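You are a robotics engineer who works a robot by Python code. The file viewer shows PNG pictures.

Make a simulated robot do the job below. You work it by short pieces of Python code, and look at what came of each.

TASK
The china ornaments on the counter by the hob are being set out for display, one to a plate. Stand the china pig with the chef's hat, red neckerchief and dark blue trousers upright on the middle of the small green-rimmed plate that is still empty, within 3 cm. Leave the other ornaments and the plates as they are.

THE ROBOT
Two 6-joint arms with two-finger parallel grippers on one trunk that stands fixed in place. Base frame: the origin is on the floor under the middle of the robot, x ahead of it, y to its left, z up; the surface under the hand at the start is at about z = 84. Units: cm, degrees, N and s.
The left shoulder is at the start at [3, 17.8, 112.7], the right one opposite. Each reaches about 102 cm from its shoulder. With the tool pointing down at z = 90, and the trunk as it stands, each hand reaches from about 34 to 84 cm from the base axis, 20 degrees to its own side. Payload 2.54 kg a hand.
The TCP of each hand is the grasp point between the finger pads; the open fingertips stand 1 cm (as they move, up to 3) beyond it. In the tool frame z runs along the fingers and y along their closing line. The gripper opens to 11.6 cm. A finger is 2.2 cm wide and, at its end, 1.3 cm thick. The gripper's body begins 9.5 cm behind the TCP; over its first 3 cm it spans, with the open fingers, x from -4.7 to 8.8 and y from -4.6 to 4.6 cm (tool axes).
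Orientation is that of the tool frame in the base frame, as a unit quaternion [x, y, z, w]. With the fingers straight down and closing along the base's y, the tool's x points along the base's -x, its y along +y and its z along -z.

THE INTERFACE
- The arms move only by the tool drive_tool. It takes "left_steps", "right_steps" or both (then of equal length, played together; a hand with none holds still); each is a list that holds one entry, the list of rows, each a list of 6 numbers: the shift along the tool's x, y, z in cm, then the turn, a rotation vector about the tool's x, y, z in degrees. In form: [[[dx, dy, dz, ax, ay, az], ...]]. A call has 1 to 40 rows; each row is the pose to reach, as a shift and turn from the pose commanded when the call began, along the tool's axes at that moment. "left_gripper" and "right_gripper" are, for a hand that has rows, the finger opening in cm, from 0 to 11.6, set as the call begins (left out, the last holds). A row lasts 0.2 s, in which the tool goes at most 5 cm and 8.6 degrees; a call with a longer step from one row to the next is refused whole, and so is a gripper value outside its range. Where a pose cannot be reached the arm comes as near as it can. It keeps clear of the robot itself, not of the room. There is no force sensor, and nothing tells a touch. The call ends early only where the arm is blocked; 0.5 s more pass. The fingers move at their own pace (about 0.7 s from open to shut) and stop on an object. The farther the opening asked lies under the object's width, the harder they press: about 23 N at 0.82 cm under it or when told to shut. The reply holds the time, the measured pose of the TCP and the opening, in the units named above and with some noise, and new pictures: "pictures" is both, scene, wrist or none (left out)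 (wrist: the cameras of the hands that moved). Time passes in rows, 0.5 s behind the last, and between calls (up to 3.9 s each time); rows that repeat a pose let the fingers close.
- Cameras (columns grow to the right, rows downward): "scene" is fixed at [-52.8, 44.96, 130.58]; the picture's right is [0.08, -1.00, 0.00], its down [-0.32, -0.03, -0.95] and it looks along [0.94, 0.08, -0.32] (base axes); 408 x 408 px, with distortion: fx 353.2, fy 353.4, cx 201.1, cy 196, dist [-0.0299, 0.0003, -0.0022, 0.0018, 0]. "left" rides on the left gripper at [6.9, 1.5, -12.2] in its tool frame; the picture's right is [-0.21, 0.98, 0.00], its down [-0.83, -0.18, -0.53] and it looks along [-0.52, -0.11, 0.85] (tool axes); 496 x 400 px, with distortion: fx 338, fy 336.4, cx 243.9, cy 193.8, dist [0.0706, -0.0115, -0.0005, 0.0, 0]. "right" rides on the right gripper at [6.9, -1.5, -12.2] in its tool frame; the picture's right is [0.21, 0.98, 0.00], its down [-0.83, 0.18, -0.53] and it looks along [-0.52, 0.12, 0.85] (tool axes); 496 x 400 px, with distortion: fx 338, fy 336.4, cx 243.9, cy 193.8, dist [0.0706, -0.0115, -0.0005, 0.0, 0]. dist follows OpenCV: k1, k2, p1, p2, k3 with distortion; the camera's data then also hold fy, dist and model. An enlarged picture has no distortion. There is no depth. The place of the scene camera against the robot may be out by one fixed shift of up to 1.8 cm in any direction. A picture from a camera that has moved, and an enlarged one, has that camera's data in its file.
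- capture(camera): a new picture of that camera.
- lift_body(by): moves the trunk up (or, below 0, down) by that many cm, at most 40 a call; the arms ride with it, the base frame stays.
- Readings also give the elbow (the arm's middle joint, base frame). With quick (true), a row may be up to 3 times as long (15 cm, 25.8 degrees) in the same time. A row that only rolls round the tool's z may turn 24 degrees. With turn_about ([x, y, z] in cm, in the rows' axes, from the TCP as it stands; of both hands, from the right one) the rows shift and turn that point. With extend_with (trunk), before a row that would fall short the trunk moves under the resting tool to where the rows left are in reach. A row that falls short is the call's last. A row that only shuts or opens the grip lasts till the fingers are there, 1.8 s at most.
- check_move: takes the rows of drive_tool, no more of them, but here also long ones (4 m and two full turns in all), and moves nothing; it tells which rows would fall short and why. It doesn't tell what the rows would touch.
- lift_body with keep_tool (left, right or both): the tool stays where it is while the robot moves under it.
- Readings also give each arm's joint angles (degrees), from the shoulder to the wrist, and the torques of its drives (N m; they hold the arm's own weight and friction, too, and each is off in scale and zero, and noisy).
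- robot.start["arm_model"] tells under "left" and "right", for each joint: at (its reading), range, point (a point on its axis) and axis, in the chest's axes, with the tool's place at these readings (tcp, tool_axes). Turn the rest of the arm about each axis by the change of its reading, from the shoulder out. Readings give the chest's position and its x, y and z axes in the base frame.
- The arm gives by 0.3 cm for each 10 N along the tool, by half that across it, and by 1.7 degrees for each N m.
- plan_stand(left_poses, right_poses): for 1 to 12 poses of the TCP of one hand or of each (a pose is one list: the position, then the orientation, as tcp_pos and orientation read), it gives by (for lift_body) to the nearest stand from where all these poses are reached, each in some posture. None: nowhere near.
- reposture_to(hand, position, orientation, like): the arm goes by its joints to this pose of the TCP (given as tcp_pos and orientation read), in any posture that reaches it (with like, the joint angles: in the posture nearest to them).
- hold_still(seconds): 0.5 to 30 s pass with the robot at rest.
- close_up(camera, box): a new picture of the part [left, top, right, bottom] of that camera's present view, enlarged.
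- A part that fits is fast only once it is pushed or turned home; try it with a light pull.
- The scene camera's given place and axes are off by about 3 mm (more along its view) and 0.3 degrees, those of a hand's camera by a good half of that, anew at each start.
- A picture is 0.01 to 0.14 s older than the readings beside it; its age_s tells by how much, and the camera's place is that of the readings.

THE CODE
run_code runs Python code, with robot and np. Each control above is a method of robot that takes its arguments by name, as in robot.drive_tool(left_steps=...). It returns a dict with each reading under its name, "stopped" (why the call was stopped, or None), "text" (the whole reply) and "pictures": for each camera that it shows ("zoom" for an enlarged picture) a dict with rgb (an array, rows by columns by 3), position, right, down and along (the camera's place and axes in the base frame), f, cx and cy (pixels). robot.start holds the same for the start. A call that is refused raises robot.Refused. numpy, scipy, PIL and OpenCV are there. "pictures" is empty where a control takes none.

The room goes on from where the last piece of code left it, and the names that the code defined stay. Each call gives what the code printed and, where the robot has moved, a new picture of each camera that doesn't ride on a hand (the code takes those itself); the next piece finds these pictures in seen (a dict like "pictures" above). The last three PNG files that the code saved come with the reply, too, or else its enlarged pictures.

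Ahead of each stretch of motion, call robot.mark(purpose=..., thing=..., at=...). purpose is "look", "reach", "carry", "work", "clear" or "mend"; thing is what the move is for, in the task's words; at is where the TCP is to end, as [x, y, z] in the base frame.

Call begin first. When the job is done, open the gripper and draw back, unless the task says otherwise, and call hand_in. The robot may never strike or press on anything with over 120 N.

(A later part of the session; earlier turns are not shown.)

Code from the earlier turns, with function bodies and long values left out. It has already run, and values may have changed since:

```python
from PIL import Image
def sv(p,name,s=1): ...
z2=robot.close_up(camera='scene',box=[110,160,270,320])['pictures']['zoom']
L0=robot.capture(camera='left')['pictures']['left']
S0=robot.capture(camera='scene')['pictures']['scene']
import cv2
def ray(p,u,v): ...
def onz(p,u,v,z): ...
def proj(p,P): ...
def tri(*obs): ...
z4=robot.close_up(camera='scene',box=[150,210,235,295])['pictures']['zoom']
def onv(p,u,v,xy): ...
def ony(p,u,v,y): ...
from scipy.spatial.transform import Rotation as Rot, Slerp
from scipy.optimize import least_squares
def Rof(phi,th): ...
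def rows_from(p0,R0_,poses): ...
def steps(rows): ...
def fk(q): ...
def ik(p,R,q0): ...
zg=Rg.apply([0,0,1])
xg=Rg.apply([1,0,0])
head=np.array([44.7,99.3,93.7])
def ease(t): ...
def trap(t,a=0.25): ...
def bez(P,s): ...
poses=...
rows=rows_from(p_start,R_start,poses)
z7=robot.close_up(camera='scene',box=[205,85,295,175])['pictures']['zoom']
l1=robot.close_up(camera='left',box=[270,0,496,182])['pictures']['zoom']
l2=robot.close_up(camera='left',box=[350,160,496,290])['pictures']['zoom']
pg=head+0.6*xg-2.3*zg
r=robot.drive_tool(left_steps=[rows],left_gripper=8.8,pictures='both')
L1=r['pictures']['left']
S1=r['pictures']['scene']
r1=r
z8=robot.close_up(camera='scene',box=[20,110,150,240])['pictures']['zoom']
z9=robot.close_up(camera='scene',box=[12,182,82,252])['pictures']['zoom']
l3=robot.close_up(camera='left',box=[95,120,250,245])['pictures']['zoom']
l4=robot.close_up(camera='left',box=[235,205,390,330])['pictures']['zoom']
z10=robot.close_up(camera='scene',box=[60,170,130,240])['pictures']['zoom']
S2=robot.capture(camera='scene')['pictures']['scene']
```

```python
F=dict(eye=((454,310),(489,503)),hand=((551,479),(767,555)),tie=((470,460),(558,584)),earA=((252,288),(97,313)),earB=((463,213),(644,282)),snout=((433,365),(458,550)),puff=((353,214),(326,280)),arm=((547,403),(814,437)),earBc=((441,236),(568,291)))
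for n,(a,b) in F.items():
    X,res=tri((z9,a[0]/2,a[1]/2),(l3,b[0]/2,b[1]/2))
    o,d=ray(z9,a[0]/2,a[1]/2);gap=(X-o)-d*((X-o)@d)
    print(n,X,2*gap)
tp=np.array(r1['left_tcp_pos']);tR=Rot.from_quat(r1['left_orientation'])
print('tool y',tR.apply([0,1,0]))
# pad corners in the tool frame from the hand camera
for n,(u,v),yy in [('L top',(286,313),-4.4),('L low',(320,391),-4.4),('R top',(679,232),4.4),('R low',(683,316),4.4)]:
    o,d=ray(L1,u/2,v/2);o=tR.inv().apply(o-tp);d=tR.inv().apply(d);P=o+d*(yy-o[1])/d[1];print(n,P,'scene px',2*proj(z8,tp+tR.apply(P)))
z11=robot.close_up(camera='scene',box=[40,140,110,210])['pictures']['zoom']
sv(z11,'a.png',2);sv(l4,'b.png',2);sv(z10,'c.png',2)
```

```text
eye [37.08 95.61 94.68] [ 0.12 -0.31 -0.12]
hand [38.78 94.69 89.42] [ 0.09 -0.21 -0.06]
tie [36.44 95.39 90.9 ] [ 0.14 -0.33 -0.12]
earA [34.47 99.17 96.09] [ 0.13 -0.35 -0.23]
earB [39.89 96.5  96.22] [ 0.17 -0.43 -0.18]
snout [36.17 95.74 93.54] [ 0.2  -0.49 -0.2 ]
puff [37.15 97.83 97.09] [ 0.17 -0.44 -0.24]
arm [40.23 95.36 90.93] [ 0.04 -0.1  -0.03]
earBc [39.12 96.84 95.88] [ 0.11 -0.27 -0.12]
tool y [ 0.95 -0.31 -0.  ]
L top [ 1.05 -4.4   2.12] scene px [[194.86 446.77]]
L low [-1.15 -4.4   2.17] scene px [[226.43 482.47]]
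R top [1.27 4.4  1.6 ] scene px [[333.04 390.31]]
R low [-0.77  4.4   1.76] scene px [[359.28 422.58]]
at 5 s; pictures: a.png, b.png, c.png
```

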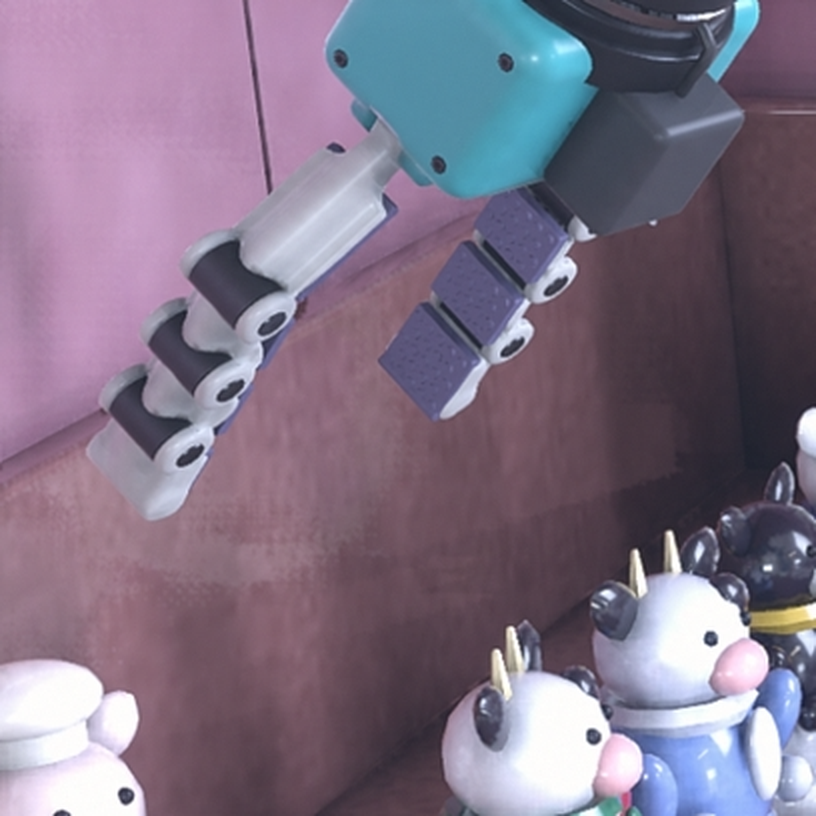

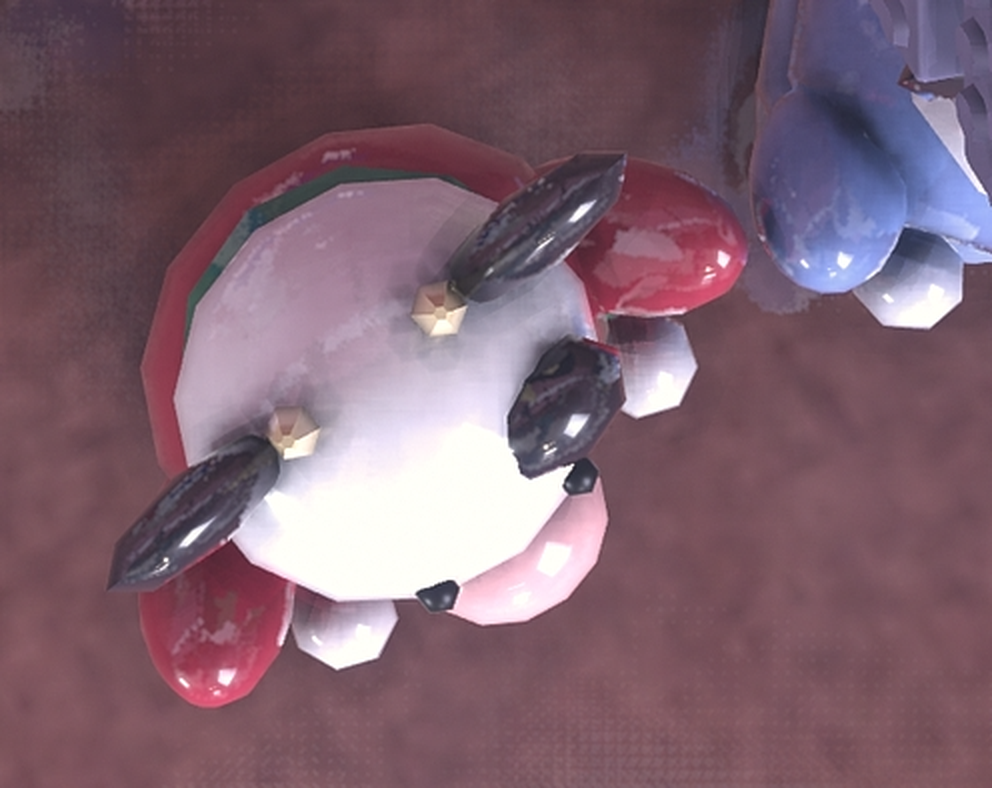

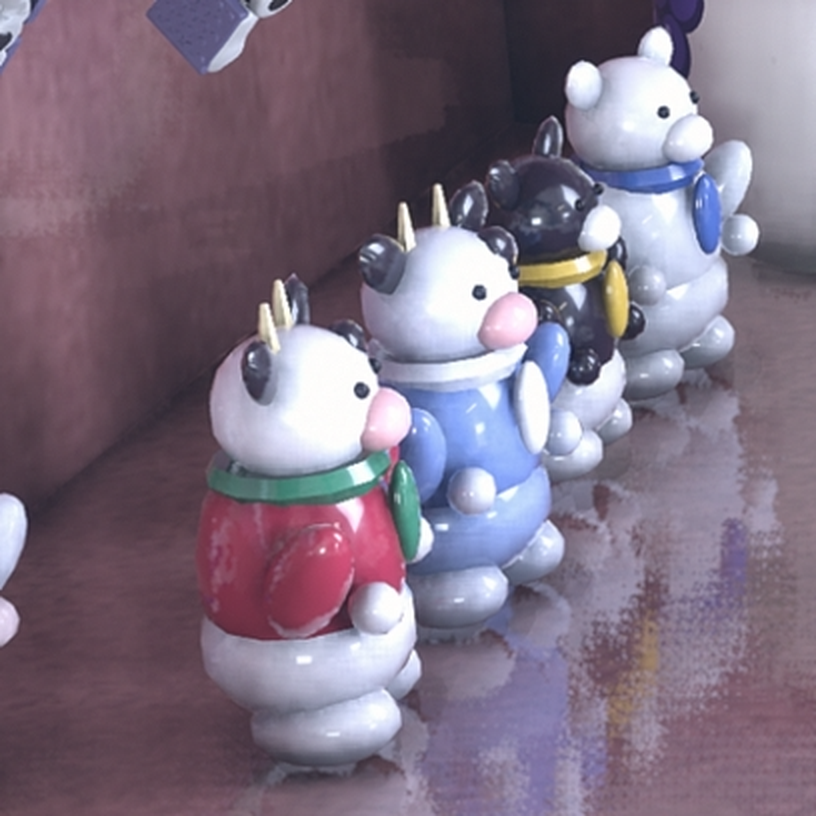

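```python
pairs=[((z9,a[0]/2,a[1]/2),(l3,b[0]/2,b[1]/2)) for n,(a,b) in F.items()]
names=list(F)
G=dict(horn1=((z10,264,305),(l4,292,433)),horn2=((z10,279,281),(l4,440,313)),coweye=((z10,362,390),(l4,438,597)),cowhand=((z10,376,608),(l4,345,622)),
 apple=((z4,513,65),(l2,212,232)),bearhat=((z2,215*2,53*2),(l2,658,635)),knob=((S0,776*0.8,785*0.8),(L0,197,60)),knob2=((S0,824*0.8,735*0.8),(L0,163,212)),doorc=((S0,765*.8,731*.8),(L0,222,132)))
for n,(a,b) in G.items():
    pairs.append(((a[0],a[1]/2,a[2]/2),(b[0],b[1]/2,b[2]/2)));names.append(n)
known=[((z11,379/2,361/2),tp+tR.apply([1.1,4.4,2.0])),((z11,436/2,420/2),tp+tR.apply([-1.1,4.4,2.0]))]
def sh(p,s): return dict(p,position=np.array(p['position'])+s)
def resid(s):
    out=[]
    for a,b in pairs:
        o1,d1=ray(*a);o2,d2=ray(*b);n=np.cross(d1,d2);out.append((o1+s-o2)@n/np.linalg.norm(n))
    for a,P in known:
        o,d=ray(*a);v=P-o-s;out+=list(1.5*(v-d*(v@d)))
    return np.r_[out,0.15*s]
print(resid(np.zeros(3)))
s=least_squares(resid,np.zeros(3),loss='soft_l1',f_scale=0.2).x;print('shift',s,resid(s))
PTS={}
for n,(a,b) in zip(names,pairs):
    X,res=tri((sh(a[0],s),a[1],a[2]),b);PTS[n]=X;print(n,X,res)
print('wall base L1',onz(L1,888/2,2/2,84),onz(L1,370/2,297/2,84),onz(L1,0,497/2,84))
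print('wall base scene',[onz(sh(S0,s),u/2.5,v/2.5,84) for u,v in [(0,665),(60,615)]])
c=PTS['puff'][:2]
for n,(u,v) in dict(hattop=(352,192),head=(381,330),neck=(388,400),feetA=(376,662),feetB=(495,612),feetmid=(436,637)).items(): print(n,onv(sh(z9,s),u/2,v/2,c))
print('ear line',np.degrees(np.arctan2(*(PTS['earB']-PTS['earA'])[1::-1])),np.linalg.norm(PTS['earB']-PTS['earA']))
```

```text
[ 0.35  0.24  0.38  0.44  0.5   0.56  0.53  0.12  0.31 -0.05 -0.1  -0.12
  0.03  0.03  0.38 -0.11 -0.47 -0.57 -0.32  0.02 -1.13 -0.37  0.07 -1.15
  0.    0.    0.  ]
shift [ 0.24  0.12 -0.9 ] [ 0.05  0.03  0.12  0.    0.19  0.27  0.13 -0.1  -0.01 -0.03 -0.07 -0.02
  0.1  -0.14 -0.02  0.32  0.06 -0.13 -0.05  0.14  0.05 -0.09  0.19  0.01
  0.04  0.02 -0.13]
eye [36.96 95.68 93.97] [0.03, 0.03]
hand [38.71 94.75 88.67] [0.02, 0.02]
tie [36.31 95.44 90.19] [0.06, 0.06]
earA [34.31 99.25 95.44] [0.0, 0.0]
earB [39.84 96.62 95.47] [0.09, 0.09]
snout [36.04 95.8  92.83] [0.13, 0.13]
puff [37.03 97.93 96.4 ] [0.07, 0.07]
arm [40.19 95.44 90.17] [0.05, 0.05]
earBc [39.05 96.96 95.15] [0.01, 0.01]
horn1 [41.51 87.91 96.42] [0.02, 0.02]
horn2 [43.22 88.24 96.47] [0.03, 0.03]
coweye [41.88 85.74 94.06] [0.01, 0.01]
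cowhand [40.41 85.29 88.67] [0.05, 0.05]
apple [56.58 53.6  85.02] [0.07, 0.07]
bearhat [56.67 56.59 97.4 ] [0.01, 0.01]
knob [32.32 21.32 66.53] [0.16, 0.16]
knob2 [41.82 13.85 67.  ] [0.03, 0.03]
doorc [36.66 22.33 70.59] [0.06, 0.06]
wall base L1 [ 66.52 103.05  84.  ] [ 37.85 102.85  84.  ] [ 15.93 102.77  84.  ]
wall base scene [array([ 21.22, 102.92,  84.  ]), array([ 32.52, 102.98,  84.  ])]
hattop [37.03 97.94 97.  ]
head [37.12 97.79 93.31]
neck [37.08 97.87 91.43]
feetA [36.45 98.91 84.4 ]
feetB [37.93 96.36 85.21]
feetmid [37.21 97.64 84.79]
ear line -25.520027824052 6.122684626932807
at 5 s; pictures: none, as the robot has not moved
```

```python
head=np.array([37.07,97.87,93.3])
Rg=Rof(72,40);zg=Rg.apply([0,0,1]);xg=Rg.apply([1,0,0]);yg=Rg.apply([0,1,0])
pg=head-0.5*xg-2.0*zg
pre=pg-5*zg
def path(p0,R0_,ctrl,R1,N,a=0.3,rot_end=1.0):
    sl=Slerp([0,1],Rot.concatenate([R0_,R1]))
    ss=np.linspace(0,1,201);P=np.array([bez([p0]+list(ctrl),x) for x in ss])
    L=np.r_[0,np.cumsum(np.linalg.norm(np.diff(P,axis=0),axis=1))];L/=L[-1]
    out=[]
    for i in range(1,N+1):
        t=float(np.clip(trap(np.array(i/N),a),0,1))
        tr=float(np.clip(trap(np.array(min(1,i/N/rot_end)),a),0,1))
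        out.append((bez([p0]+list(ctrl),np.interp(t,L,ss)),sl(tr)))
    return out
poses=path(tp,tR,[tp+[-4.5,-0.6,-0.3],pg-9*zg,pre],Rg,7,rot_end=0.85)
rows=rows_from(tp,tR,poses);print(steps(rows))
q=ik(tp,tR,np.array([60,53,0,64,-11,51,-164.]))[0]
obst=np.array([[41.5,87.9,96.45],[43.2,88.2,96.5],[39.5,87.5,95.6],[45.2,88.7,95.6],[42.4,89.5,95],[37.0,97.9,97.1],[38.5,96.8,96.7],[37,96.1,96.5],[39.8,96.6,95.5],[34.3,99.25,95.4],[36,95.3,93],[40.3,95.3,91.4]])
def clear(p,R,w):
    P=R.inv().apply(obst-p);best=[]
    for lo,hi in [([-1.2,w/2,-6],[1.2,w/2+2,2.8]),([-1.2,-w/2-2,-6],[1.2,-w/2,2.8]),([-1.2,-5.5,-9.5],[1.2,5.5,-5]),([-4.7,-4.6,-20],[8.8,4.6,-9.5])]:
        best.append(np.linalg.norm(np.maximum(0,np.maximum(np.array(lo)-P,P-np.array(hi))),axis=1))
    return np.min(best,0)
for p,R in poses+[(pg-2.5*zg,Rg),(pg,Rg)]:
    q,e=ik(p,R,q);print(p,q.round(0),clear(p,R,7.8).round(1))
print(robot.check_move(left_steps=[rows+rows_from(tp,tR,[(pg,Rg)])])['text'])
```

```text
(np.float64(2.21653721530922), np.float64(1.962993512699044))
[ 41.83  92.09 103.16] [  60.   52.    0.   66.  -11.   50. -164.] [7.  5.9 8.3 5.7 6.7 4.4 4.4 4.  5.5 6.9 7.3 9.2]
[ 40.29  91.8  102.88] [  61.   50.    0.   70.  -11.   46. -164.] [5.9 5.  7.7 5.1 5.8 4.7 4.6 4.1 6.  6.6 7.1 9.4]
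[ 38.27  91.32 102.12] [  62.   47.    0.   76.  -11.   40. -165.] [4.4 3.8 5.9 4.3 4.6 5.  5.4 4.3 6.9 6.4 6.6 9.1]
[ 36.47  90.95 100.88] [  63.   46.    0.   81.  -11.   35. -165.] [3.  2.8 4.3 4.1 3.2 5.3 5.9 4.8 6.1 6.2 6.2 8. ]
[35.28 91.21 99.08] [  64.   47.    0.   83.  -11.   30. -165.] [1.9 2.8 2.9 4.4 2.1 5.4 4.5 4.7 4.7 5.3 5.5 6.4]
[35.21 92.09 97.78] [  65.   49.    0.   82.  -11.   29. -165.] [1.8 3.  2.4 4.7 2.  5.  3.4 3.8 3.3 4.  4.6 4.9]
[35.31 92.46 97.42] [  65.   50.    0.   81.  -11.   29. -166.] [1.8 3.  2.4 4.7 2.  4.8 3.1 3.6 2.8 3.5 4.3 4.4]
[35.91 94.29 95.81] [  65.   55.    0.   76.  -11.   30. -166.] [1.8 3.  2.4 4.7 2.  4.4 2.7 3.5 1.2 1.6 3.7 1.9]
[36.5  96.11 94.2 ] [  65.   59.    0.   70.  -10.   31. -167.] [1.8 3.  2.4 4.7 2.  4.4 2.7 3.5 1.2 1.5 3.7 0.7]
every row is in reach
at 5 s; pictures: scene
```

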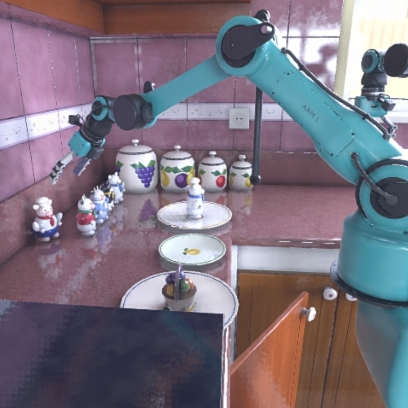

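```python
robot.mark(purpose='reach',thing="china pig with the chef's hat",at=[float(a) for a in pg])
r=robot.drive_tool(left_steps=[rows],left_gripper=7.8,pictures='both')
print(r['text'])
L2=r['pictures']['left'];r2=r
def overlay(p,pts,name,sc=2):
    im=cv2.resize(np.asarray(p['rgb']).astype(np.uint8),None,fx=sc,fy=sc,interpolation=cv2.INTER_CUBIC)
    for u,v in proj(p,pts): cv2.circle(im,(int((u+.5)*sc),int((v+.5)*sc)),3,(0,255,0),-1)
    Image.fromarray(im).save(name)
pp=[PTS[k] for k in F]+[head]
overlay(L2,pp,'a.png')
z12=robot.close_up(camera='scene',box=[15,160,105,250])['pictures']['zoom'];overlay(sh(z12,s),pp,'b.png')
```

```text
clock: 6.7
left_tcp_pos: [35.22, 92.55, 97.28]
left_orientation: [0.734, 0.531, 0.344, -0.247]
left_grip_width: 7.8
left_joint angles: [65.3, 51.4, 0.0, 131.0, -7.6, 40.0, -169.8]
left_joint torques: [0.96, -29.46, -0.62, -10.6, -0.11, -1.33, -0.02]
left_elbow: [14.65, 42.98, 134.98]
right_tcp_pos: [55.47, 4.96, 108.92]
right_orientation: [0.0, 1.0, -0.001, -0.001]
right_grip_width: 11.63
right_joint angles: [-23.3, 26.8, 0.0, 109.0, 0.0, 89.9, 23.3]
right_joint torques: [1.28, -20.8, 0.08, -8.94, 0.47, 0.43, -0.3]
right_elbow: [17.75, -11.44, 144.39]
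left joints allow a turn about the tool's z of: [0.0, -340.0]
trunk travel left (down, up): [-17.5, 36.5]
chest position: [0.27, 0.2, 112.61]
chest axes: [[1.0, 0.0, -0.0026], [0.0, 1.0, -0.0027], [0.0026, 0.0027, 1.0]]
at 7 s; pictures: scene, a.png, b.png
```

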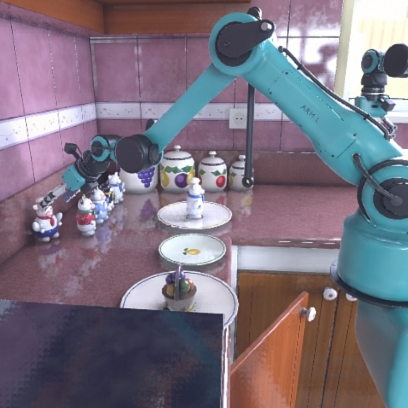

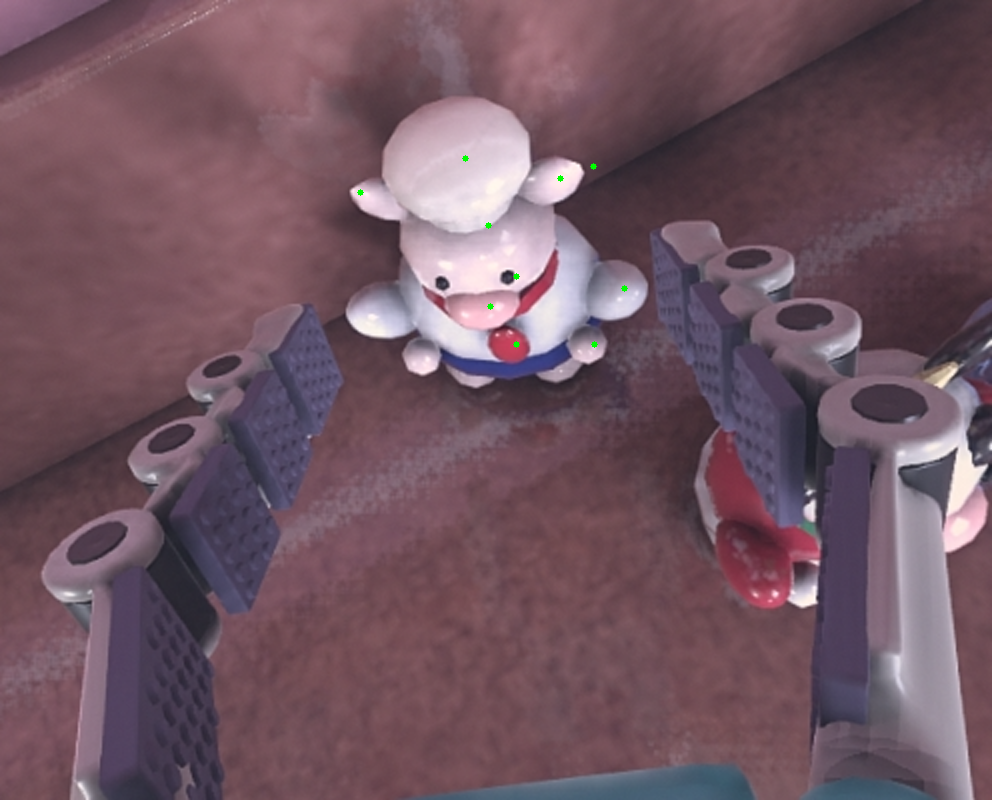

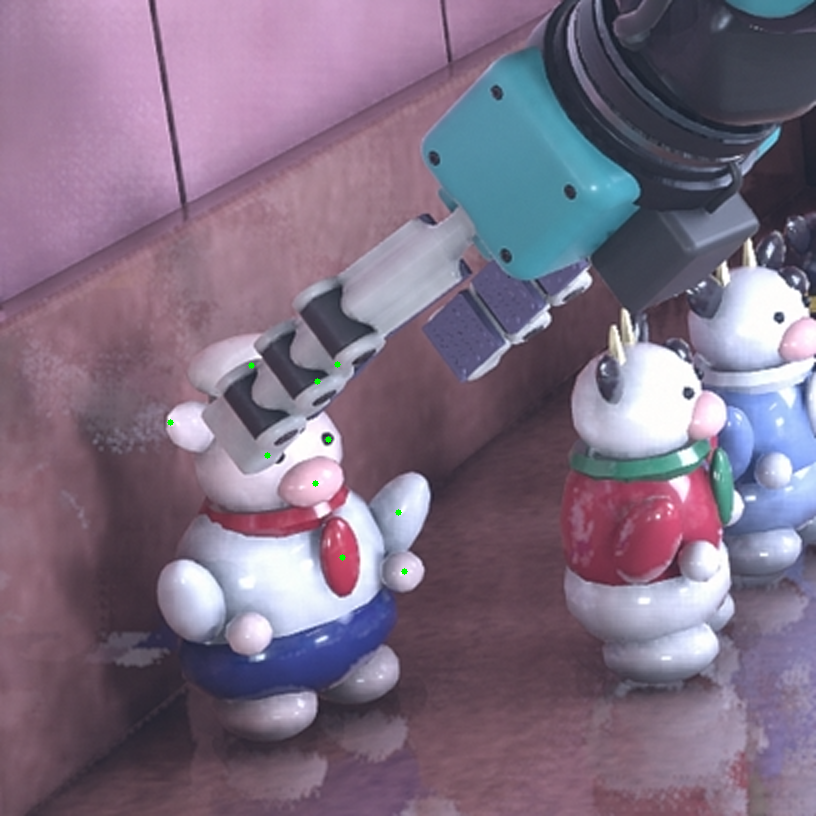

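```python
head=head-0.22*yg
pg=head-0.5*xg-2.0*zg
tp=np.array(r2['left_tcp_pos']);tR=Rot.from_quat(r2['left_orientation'])
poses=path(tp,tR,[pg],Rg,5)
rows=rows_from(tp,tR,poses);print(rows[-1])
chk=robot.check_move(left_steps=[rows])['text'];print(chk)
if 'every row is in reach' in chk:
    robot.mark(purpose='reach',thing="china pig with the chef's hat",at=[float(a) for a in pg])
    r=robot.drive_tool(left_steps=[rows],pictures='both');print(r['text'])
    L3=r['pictures']['left'];r3=r
    sv(L3,'a.png',2)
    z13=robot.close_up(camera='scene',box=[20,175,90,245])['pictures']['zoom'];sv(z13,'b.png',2)
    tp=np.array(r['left_tcp_pos']);tR=Rot.from_quat(r['left_orientation'])
    print('head in tool',tR.inv().apply(head-tp))
```

```text
[0.061517183581629456, -0.13314412150559066, 4.87155123426948, 0.3356395179186168, -0.10816905140924782, -0.07693044422742275]
every row is in reach
clock: 8.0
left_tcp_pos: [36.36, 95.97, 94.19]
left_orientation: [0.732, 0.534, 0.342, -0.247]
left_grip_width: 7.8
left_joint angles: [65.6, 59.5, 0.0, 128.5, -7.8, 40.3, -169.6]
left_joint torques: [0.23, -31.28, -0.2, -10.97, -0.22, -1.29, -0.02]
left_elbow: [15.7, 45.66, 130.61]
right_tcp_pos: [55.46, 4.95, 108.93]
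right_orientation: [0.0, 1.0, -0.001, -0.001]
right_grip_width: 11.63
right_joint angles: [-23.3, 26.8, 0.0, 109.0, 0.0, 89.9, 23.3]
right_joint torques: [0.88, -21.03, -0.15, -9.28, 0.37, 0.3, -0.09]
right_elbow: [17.58, -11.31, 143.97]
left joints allow a turn about the tool's z of: [0.0, -340.0]
trunk travel left (down, up): [-17.5, 36.5]
chest position: [0.27, 0.21, 112.61]
chest axes: [[1.0, 0.0, -0.0026], [0.0, 1.0, -0.0028], [0.0026, 0.0028, 1.0]]
head in tool [ 0.62 -0.13  2.12]
at 8 s; pictures: scene, a.png, b.png
```

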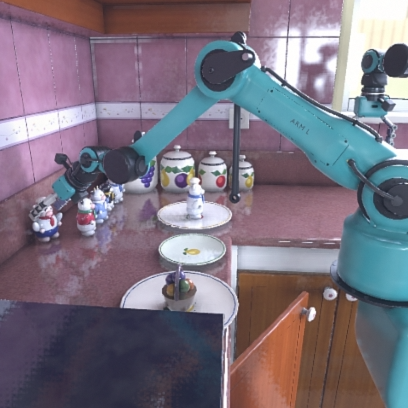

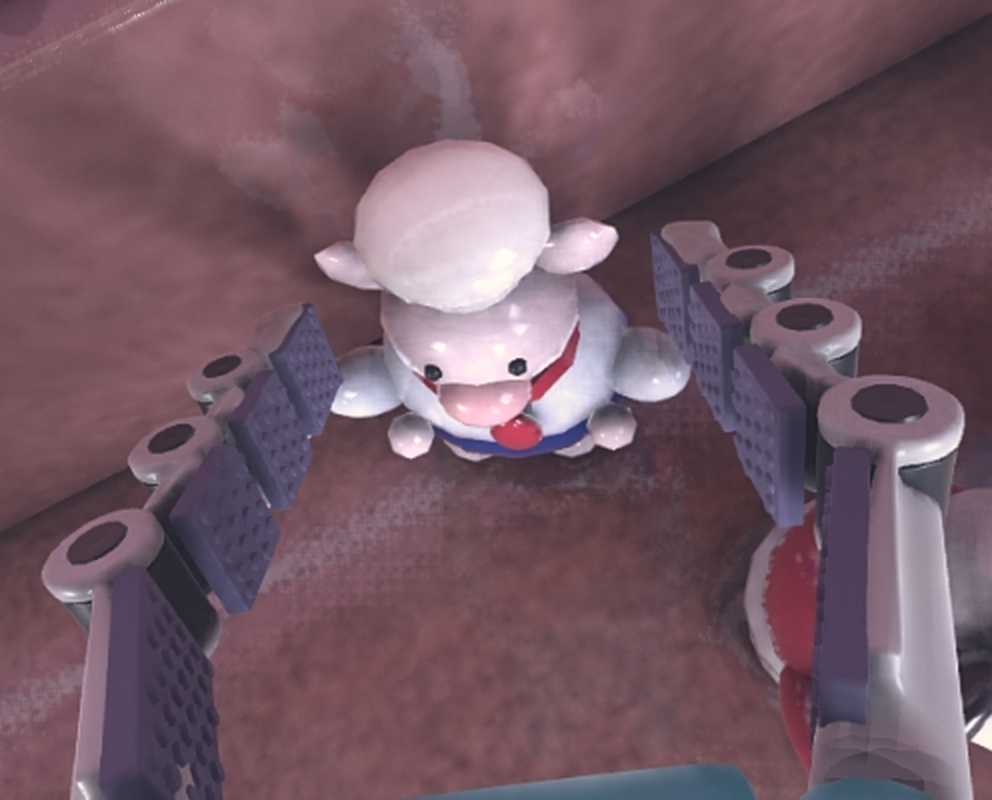

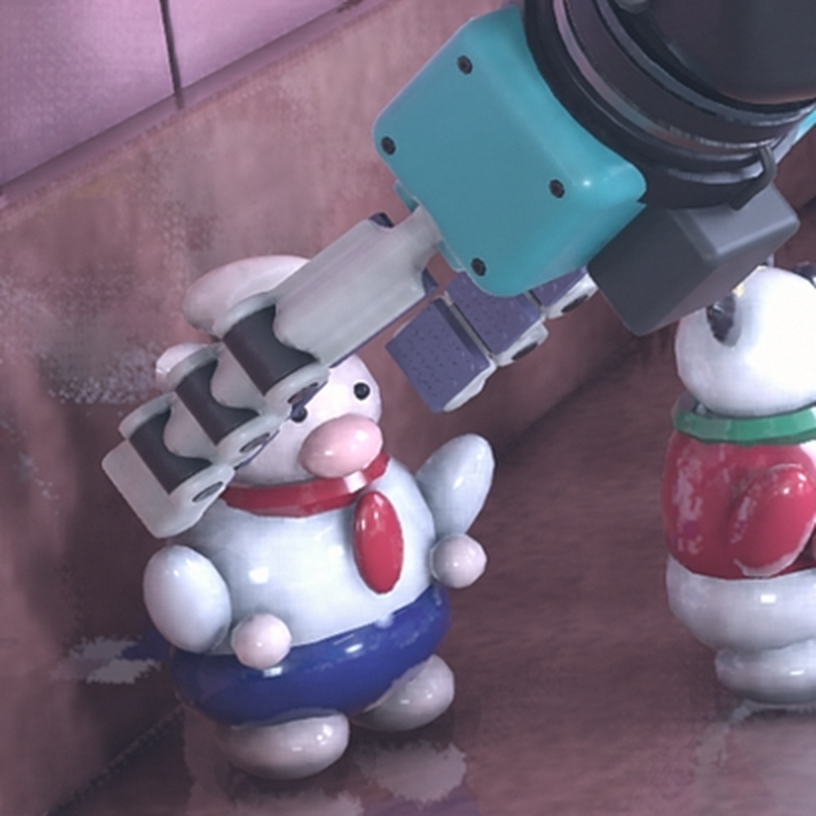

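```python
r=robot.drive_tool(left_steps=[[[0,0,0,0,0,0]]],left_gripper=3.0,pictures='both');print(r['text'])
L4=r['pictures']['left'];r4=r
sv(L4,'a.png',2)
z14=robot.close_up(camera='scene',box=[20,175,90,245])['pictures']['zoom'];sv(z14,'b.png',2)
z15=robot.close_up(camera='scene',box=[150,210,235,295])['pictures']['zoom'];sv(z15,'c.png',2)
```

```text
clock: 9.2
left_tcp_pos: [36.36, 95.99, 94.18]
left_orientation: [0.732, 0.534, 0.343, -0.249]
left_grip_width: 4.3
left_joint angles: [65.5, 59.6, 0.0, 128.6, -8.0, 40.2, -169.5]
left_joint torques: [0.04, -32.04, -0.4, -10.43, -0.32, -1.19, 0.03]
left_elbow: [15.7, 45.66, 130.61]
right_tcp_pos: [55.46, 4.94, 108.93]
right_orientation: [0.0, 1.0, -0.001, -0.001]
right_grip_width: 11.63
right_joint angles: [-23.3, 26.8, 0.0, 109.0, 0.0, 90.0, 23.3]
right_joint torques: [0.83, -20.91, -0.51, -9.33, 0.45, 0.3, -0.19]
right_elbow: [17.76, -11.51, 144.2]
left joints allow a turn about the tool's z of: [0.0, -340.0]
trunk travel left (down, up): [-17.5, 36.5]
chest position: [0.26, 0.18, 112.61]
chest axes: [[1.0, 0.0, -0.0025], [0.0, 1.0, -0.0026], [0.0025, 0.0026, 1.0]]
at 9 s; pictures: scene, a.png, b.png, c.png
```

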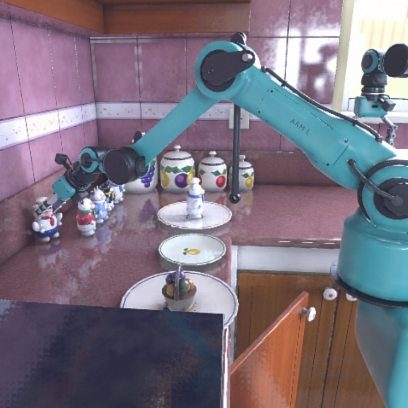

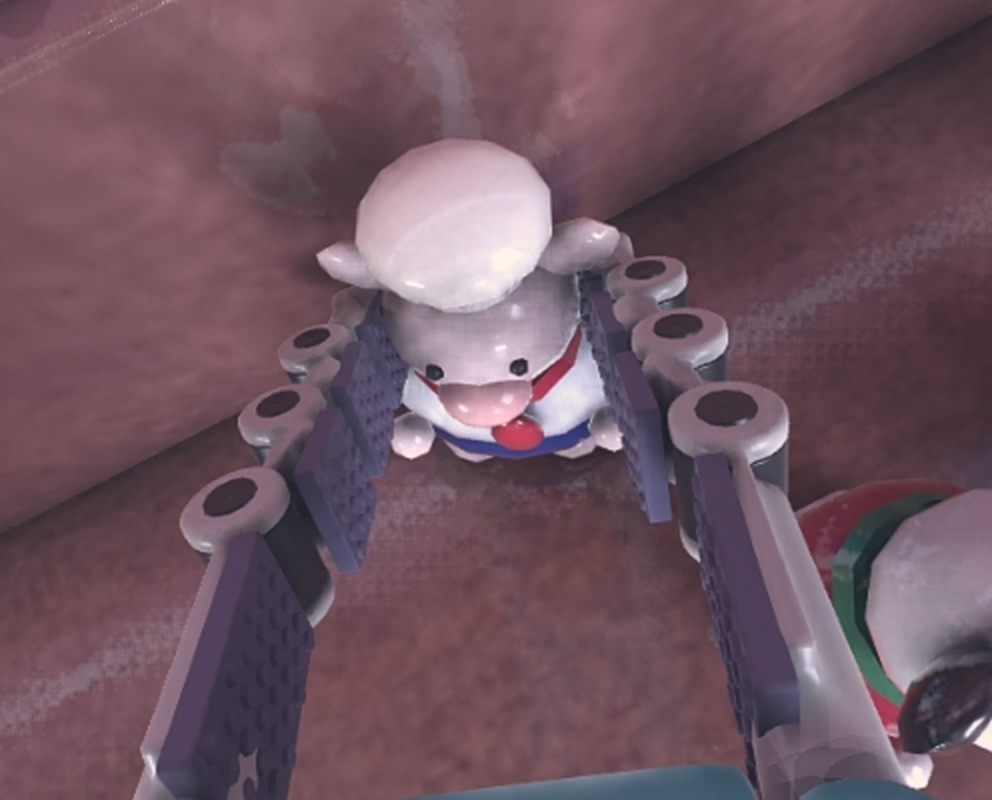

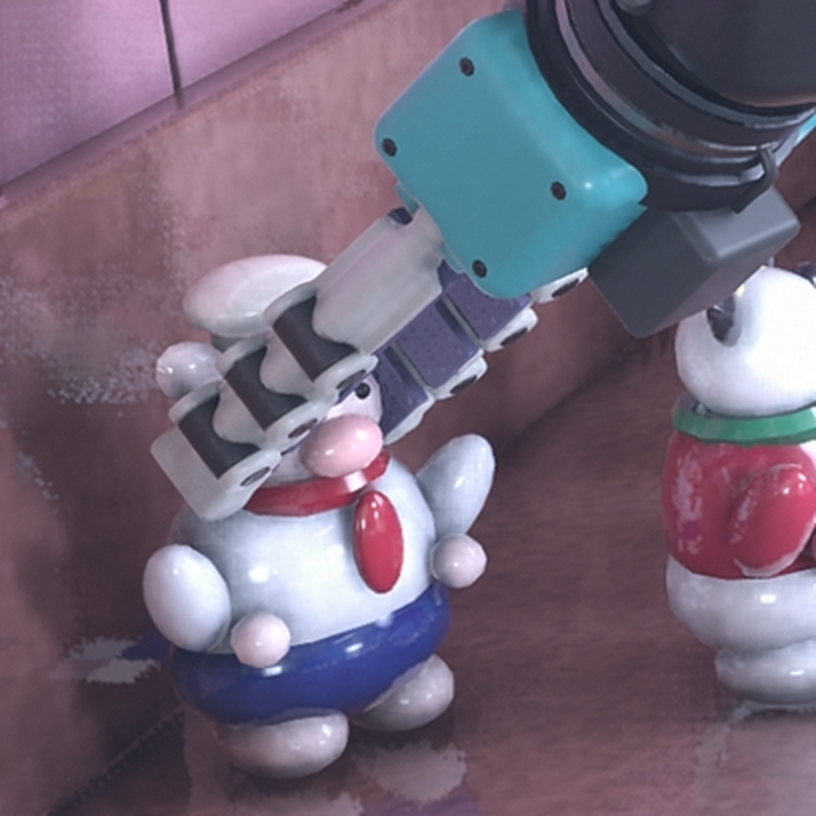

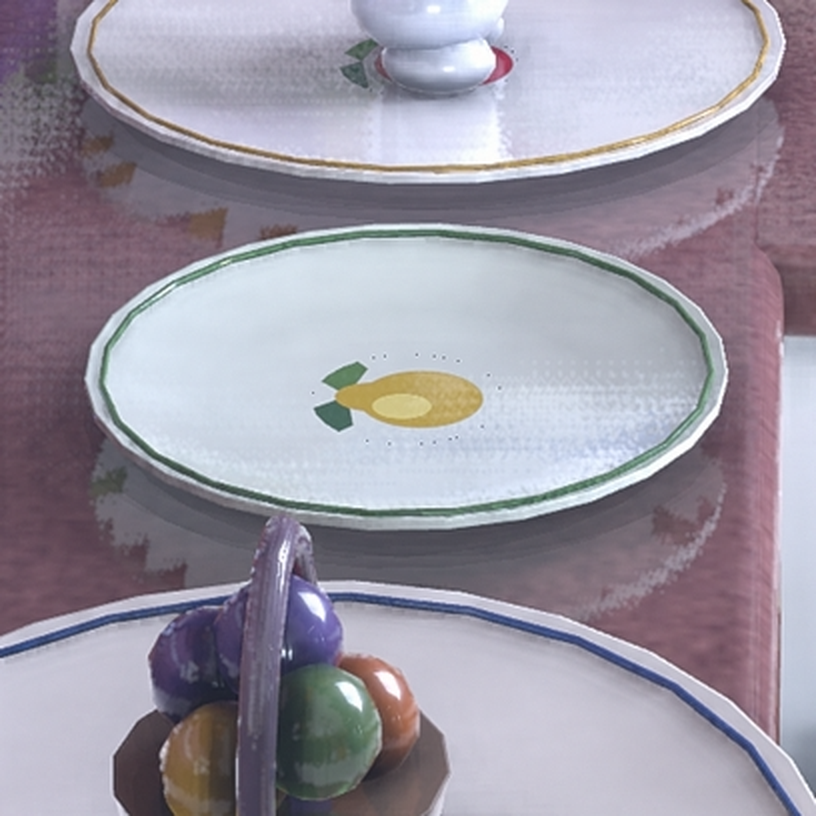

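```python
def greenpts(p,box):
    im=np.asarray(p['rgb']).astype(int);m=(im[...,1]-im[...,0]>22)&(im[...,1]-im[...,2]>3)&(im[...,1]<175)
    vv,uu=np.nonzero(m);k=(uu>=box[0])&(uu<box[2])&(vv>=box[1])&(vv<box[3]);return np.c_[uu[k],vv[k]].astype(float)
ga=greenpts(z15,[35,105,370,270]);ga=ga[np.hypot((ga[:,0]-203)/150,(ga[:,1]-187)/70)>0.8];ga=ga[::3]
gb=greenpts(l1,[0,0,496,170])[::6]
print(len(ga),len(gb))
ra=[ray(sh(z15,s),*u) for u in ga];rb=[ray(l1,*u) for u in gb]
O=np.array([a for a,b in ra+rb]);D=np.array([b for a,b in ra+rb])
def f(x):
    P=O+D*((x[2]-O[:,2])/D[:,2])[:,None];return np.hypot(P[:,0]-x[0],P[:,1]-x[1])-x[3]
fit=least_squares(f,[33,54.7,86,9],loss='soft_l1',f_scale=0.2);print('rim',fit.x,np.std(fit.fun))
pc=fit.x[:2]
print('floor from decal centre',onv(sh(z15,s),406/2,399/2,pc))
tp=np.array(r4['left_tcp_pos']);tR=Rot.from_quat(r4['left_orientation'])
foot=np.array([head[0],head[1],84.]);foot_t=tR.inv().apply(foot-tp);print('foot in tool',foot_t)
Rp=Rot.from_euler('z',6,degrees=True)*tR
pplace=np.r_[pc,85.0]-Rp.apply(foot_t);print('place',pplace)
above=pplace+[0,0,2.2]
ctrl=[tp+[-0.5,-0.5,7.5],tp+[-9.5,-1.5,7.5],np.array([29.5,84,101.]),np.array([above[0],above[1]+3,102.]),above+[0,0,5],above]
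poses=path(tp,tR,ctrl,Rp,22,a=0.28,rot_end=0.5)
rows=rows_from(tp,tR,poses);print(steps(rows))
cowp=np.array([[42.4,87.9,3.3],[39.2,86.3,1.0]])
for p,R in poses:
    fp=p+R.apply(foot_t);armp=p+R.apply(tR.inv().apply(PTS['arm']-tp))
    print(p,'foot',fp,'gap to cow',round(min(min(np.linalg.norm(fp[:2]-c[:2])-c[2]-3.6,np.linalg.norm(armp[:2]-c[:2])-c[2]-1.2) for c in cowp),1))
zp=Rp.apply([0,0,1])
print(robot.check_move(left_steps=[rows+rows_from(tp,tR,[(pplace,Rp),(pplace-6*zp,Rp),(pplace-8*zp+[0,0,8],Rp)])])['text'])
```

```text
386 273
rim [31.75 54.48 86.18  8.45] 0.08748381927718131
floor from decal centre [31.74 54.6  84.95]
foot in tool [-6.53 -0.14  8.07]
place [31.46 52.49 95.18]
(np.float64(3.2233130355560506), np.float64(0.7575757575757662))
[36.34 95.97 94.44] foot [36.83 97.92 84.26] gap to cow 3.4
[36.22 95.91 95.21] foot [36.7  97.86 85.03] gap to cow 3.4
[35.83 95.75 96.45] foot [36.29 97.71 86.27] gap to cow 3.4
[34.93 95.32 97.98] foot [35.37 97.28 87.8 ] gap to cow 3.4
[33.51 94.15 99.41] foot [33.92 96.11 89.23] gap to cow 3.2
[ 32.09  91.85 100.37] foot [32.48 93.83 90.19] gap to cow 2.9
[ 31.15  88.83 100.88] foot [31.51 90.81 90.7 ] gap to cow 2.6
[ 30.63  85.66 101.14] foot [30.97 87.64 90.96] gap to cow 2.6
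[ 30.37  82.45 101.29] foot [30.68 84.44 91.11] gap to cow 4.1
[ 30.27  79.23 101.39] foot [30.57 81.22 91.21] gap to cow 5.4
[ 30.27  76.01 101.45] foot [30.56 78.   91.27] gap to cow 7.4
[ 30.34  72.79 101.48] foot [30.64 74.78 91.3 ] gap to cow 9.8
[ 30.47  69.57 101.49] foot [30.76 71.56 91.31] gap to cow 12.4
[ 30.63  66.35 101.47] foot [30.93 68.34 91.29] gap to cow 15.2
[ 30.82  63.13 101.39] foot [31.11 65.12 91.21] gap to cow 18.1
[ 31.02  59.92 101.23] foot [31.31 61.91 91.05] gap to cow 21.0
[ 31.2   57.07 100.94] foot [31.5  59.06 90.76] gap to cow 23.7
[ 31.34  54.77 100.43] foot [31.64 56.76 90.25] gap to cow 25.9
[31.43 53.19 99.56] foot [31.73 55.18 89.38] gap to cow 27.4
[31.46 52.58 98.42] foot [31.75 54.57 88.24] gap to cow 28.0
[31.46 52.5  97.64] foot [31.75 54.49 87.46] gap to cow 28.1
[31.46 52.49 97.38] foot [31.75 54.48 87.2 ] gap to cow 28.1
left hand would fall short: row 21, 22, 23, 24 (row 21: joint 3 at its end (1 is at the shoulder); short by 0.4 cm and 0.0 degrees; another posture of the arm reaches the last pose; with extend_with the robot looks for a place from which the rows are in reach)
at 9 s; pictures: scene
```

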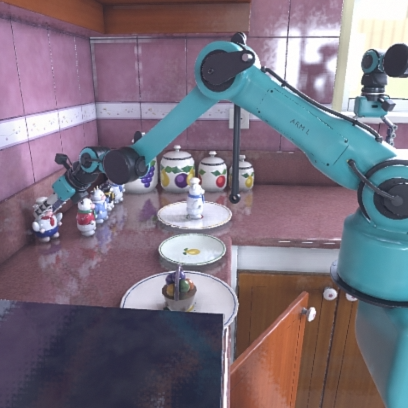

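```python
for dyaw in (28,36):
    Rp=Rot.from_euler('z',dyaw,degrees=True)*tR
    pplace=np.r_[pc,85.0]-Rp.apply(foot_t);above=pplace+[0,0,2.2];zp=Rp.apply([0,0,1])
    ctrl=[tp+[-0.5,-0.5,7.5],tp+[-9.5,-1.5,7.5],np.array([29.3,84,101.]),np.array([above[0],above[1]+3,102.]),above+[0,0,5],above]
    poses=path(tp,tR,ctrl,Rp,22,a=0.28)
    rows=rows_from(tp,tR,poses);print(dyaw,pplace,steps(rows))
    print([round(float(min(min(np.linalg.norm((p+R.apply(foot_t))[:2]-c[:2])-c[2]-3.6,np.linalg.norm((p+R.apply(tR.inv().apply(PTS['arm']-tp)))[:2]-c[:2])-c[2]-1.2) for c in cowp)),1) for p,R in poses[:10]])
    print([round(float(clear(p,R,4.3)[:5].min()),1) for p,R in poses[:10]])
    print(robot.check_move(left_steps=[rows+rows_from(tp,tR,[(pplace-[0,0,.5],Rp),(pplace-6*zp,Rp),(pplace-11*zp+[0,0,5],Rp)])])['text'])
```

```text
28 [32.23 52.53 95.18] (np.float64(3.2220781647748464), np.float64(1.76767676767678))
[3.4, 3.4, 3.4, 3.4, 3.3, 2.9, 2.6, 2.5, 3.9, 5.5]
[2.2, 2.6, 3.4, 4.8, 5.9, 5.8, 5.1, 5.4, 7.0, 8.9]
every row is in reach
36 [32.49 52.61 95.18] (np.float64(3.2168505413675663), np.float64(2.272727272727279))
[3.4, 3.4, 3.4, 3.4, 3.3, 3.0, 2.7, 2.4, 3.7, 5.5]
[2.2, 2.6, 3.4, 4.8, 5.9, 5.8, 5.2, 5.4, 6.8, 8.8]
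every row is in reach
at 9 s; pictures: scene
```

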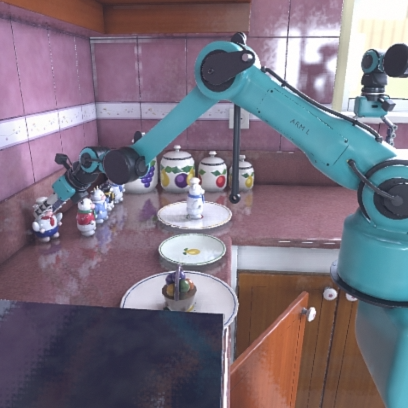

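```python
Rp=Rot.from_euler('z',28,degrees=True)*tR
pplace=np.r_[pc,85.0]-Rp.apply(foot_t);above=pplace+[0,0,2.2];zp=Rp.apply([0,0,1])
ctrl=[tp+[-0.5,-0.5,7.5],tp+[-9.5,-1.5,7.5],np.array([29.3,84,101.]),np.array([above[0],above[1]+3,102.]),above+[0,0,5],above]
poses=path(tp,tR,ctrl,Rp,23,a=0.28)
rows=rows_from(tp,tR,poses)
robot.mark(purpose='carry',thing="china pig to the small green-rimmed plate",at=[float(a) for a in pplace])
r=robot.drive_tool(left_steps=[rows],pictures='both');print(r['text'])
L5=r['pictures']['left'];r5=r
tp5=np.array(r['left_tcp_pos']);tR5=Rot.from_quat(r['left_orientation'])
moved=[tp5+tR5.apply(tR.inv().apply(x-0.22*yg-tp)) for x in [PTS[k] for k in F]]+[tp5+tR5.apply(foot_t),np.r_[pc,85]]
overlay(L5,moved,'a.png')
z16=robot.close_up(camera='scene',box=[150,190,235,275])['pictures']['zoom'];overlay(sh(z16,s),moved,'b.png')
print(moved[-2])
```

```text
clock: 14.1
left_tcp_pos: [32.2, 52.65, 97.46]
left_orientation: [0.583, 0.693, 0.271, -0.325]
left_grip_width: 4.3
left_joint angles: [26.7, 26.4, 0.0, 161.5, -49.0, 77.2, -100.9]
left_joint torques: [-0.12, -16.64, -0.77, -5.38, -1.61, -0.14, 0.0]
left_elbow: [17.37, 25.05, 144.4]
right_tcp_pos: [55.47, 4.95, 108.92]
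right_orientation: [0.0, 1.0, -0.001, -0.001]
right_grip_width: 11.63
right_joint angles: [-23.5, 26.9, 0.0, 108.9, -0.1, 90.0, 23.5]
right_joint torques: [1.15, -21.33, -0.89, -7.62, 0.46, 0.42, -0.13]
right_elbow: [17.54, -11.57, 144.32]
left joints allow a turn about the tool's z of: [70.0, -270.0]
trunk travel left (down, up): [-17.5, 36.5]
chest position: [0.36, 0.15, 112.66]
chest axes: [[1.0, -0.0001, -0.0028], [0.0001, 1.0, -0.0014], [0.0028, 0.0014, 1.0]]
[31.69 54.59 87.28]
at 14 s; pictures: scene, a.png, b.png
```

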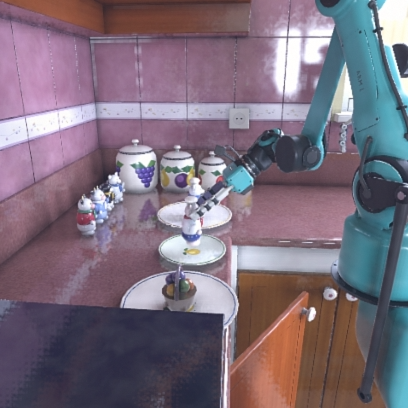

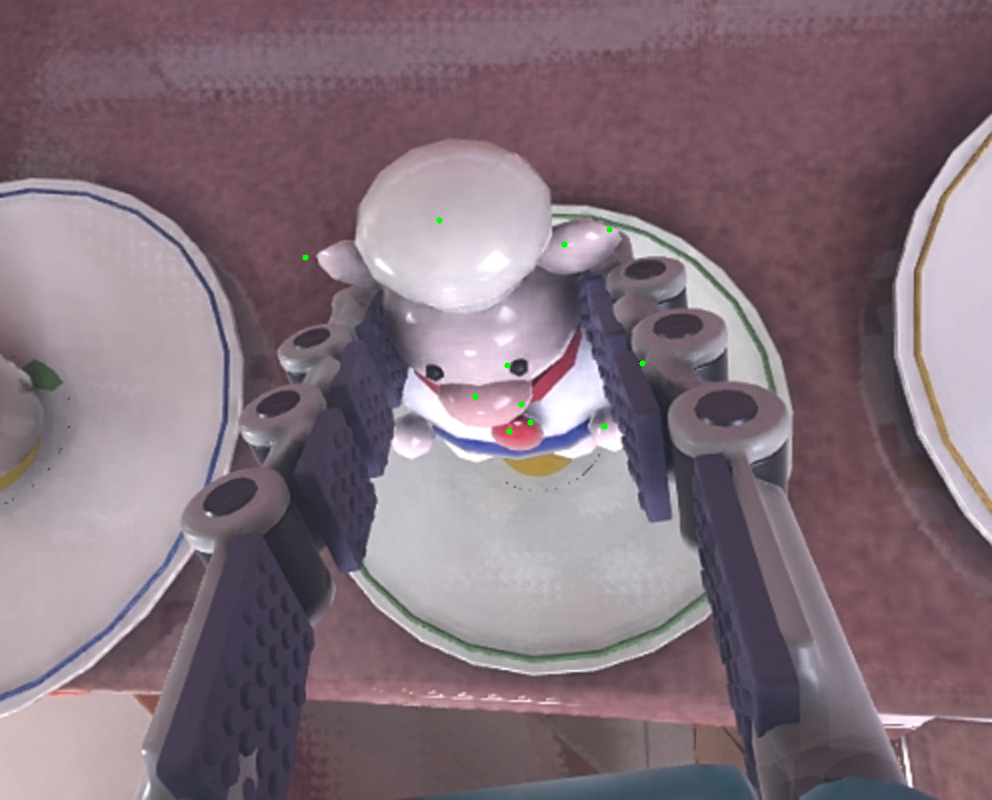

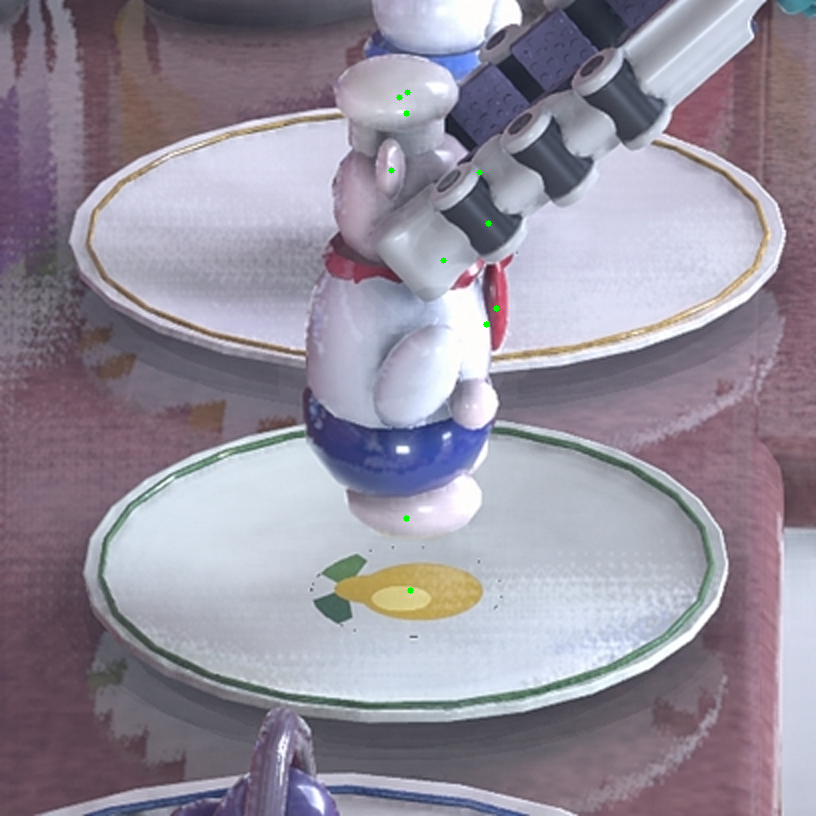

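```python
fnow=tp5+tR5.apply(foot_t)
tgt=tp5+(np.r_[pc,84.88]-fnow)
poses=[(tp5+(tgt-tp5)*k,tR5) for k in (0.25,0.58,0.82,0.95,1.0)]
rows=rows_from(tp5,tR5,poses)
robot.mark(purpose='carry',thing="china pig to the small green-rimmed plate",at=[float(a) for a in tgt])
r=robot.drive_tool(left_steps=[rows],pictures='both');print(r['text'])
L6=r['pictures']['left'];r6=r
tp6=np.array(r['left_tcp_pos']);tR6=Rot.from_quat(r['left_orientation']);print(tgt,tp6+tR6.apply(foot_t))
sv(L6,'a.png',2)
z17=robot.close_up(camera='scene',box=[157,197,227,267])['pictures']['zoom'];sv(z17,'b.png',2)
```

```text
clock: 15.3
left_tcp_pos: [32.3, 52.49, 95.13]
left_orientation: [0.583, 0.693, 0.271, -0.325]
left_grip_width: 4.3
left_joint angles: [26.4, 31.6, 0.0, 166.7, -49.0, 77.4, -100.7]
left_joint torques: [0.81, -16.72, -0.55, -4.22, -1.55, -0.11, 0.0]
left_elbow: [19.54, 26.14, 142.7]
right_tcp_pos: [55.46, 4.95, 108.93]
right_orientation: [0.0, 1.0, -0.001, -0.001]
right_grip_width: 11.63
right_joint angles: [-23.5, 26.9, 0.0, 108.9, -0.1, 90.0, 23.5]
right_joint torques: [1.48, -21.24, -0.38, -8.61, 0.49, 0.35, -0.14]
right_elbow: [17.54, -11.57, 144.32]
left joints allow a turn about the tool's z of: [70.0, -270.0]
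trunk travel left (down, up): [-17.5, 36.5]
chest position: [0.36, 0.15, 112.67]
chest axes: [[1.0, 0.0, -0.0027], [0.0, 1.0, -0.0014], [0.0027, 0.0014, 1.0]]
[32.27 52.54 95.06] [31.79 54.43 84.95]
at 15 s; pictures: scene, a.png, b.png
```

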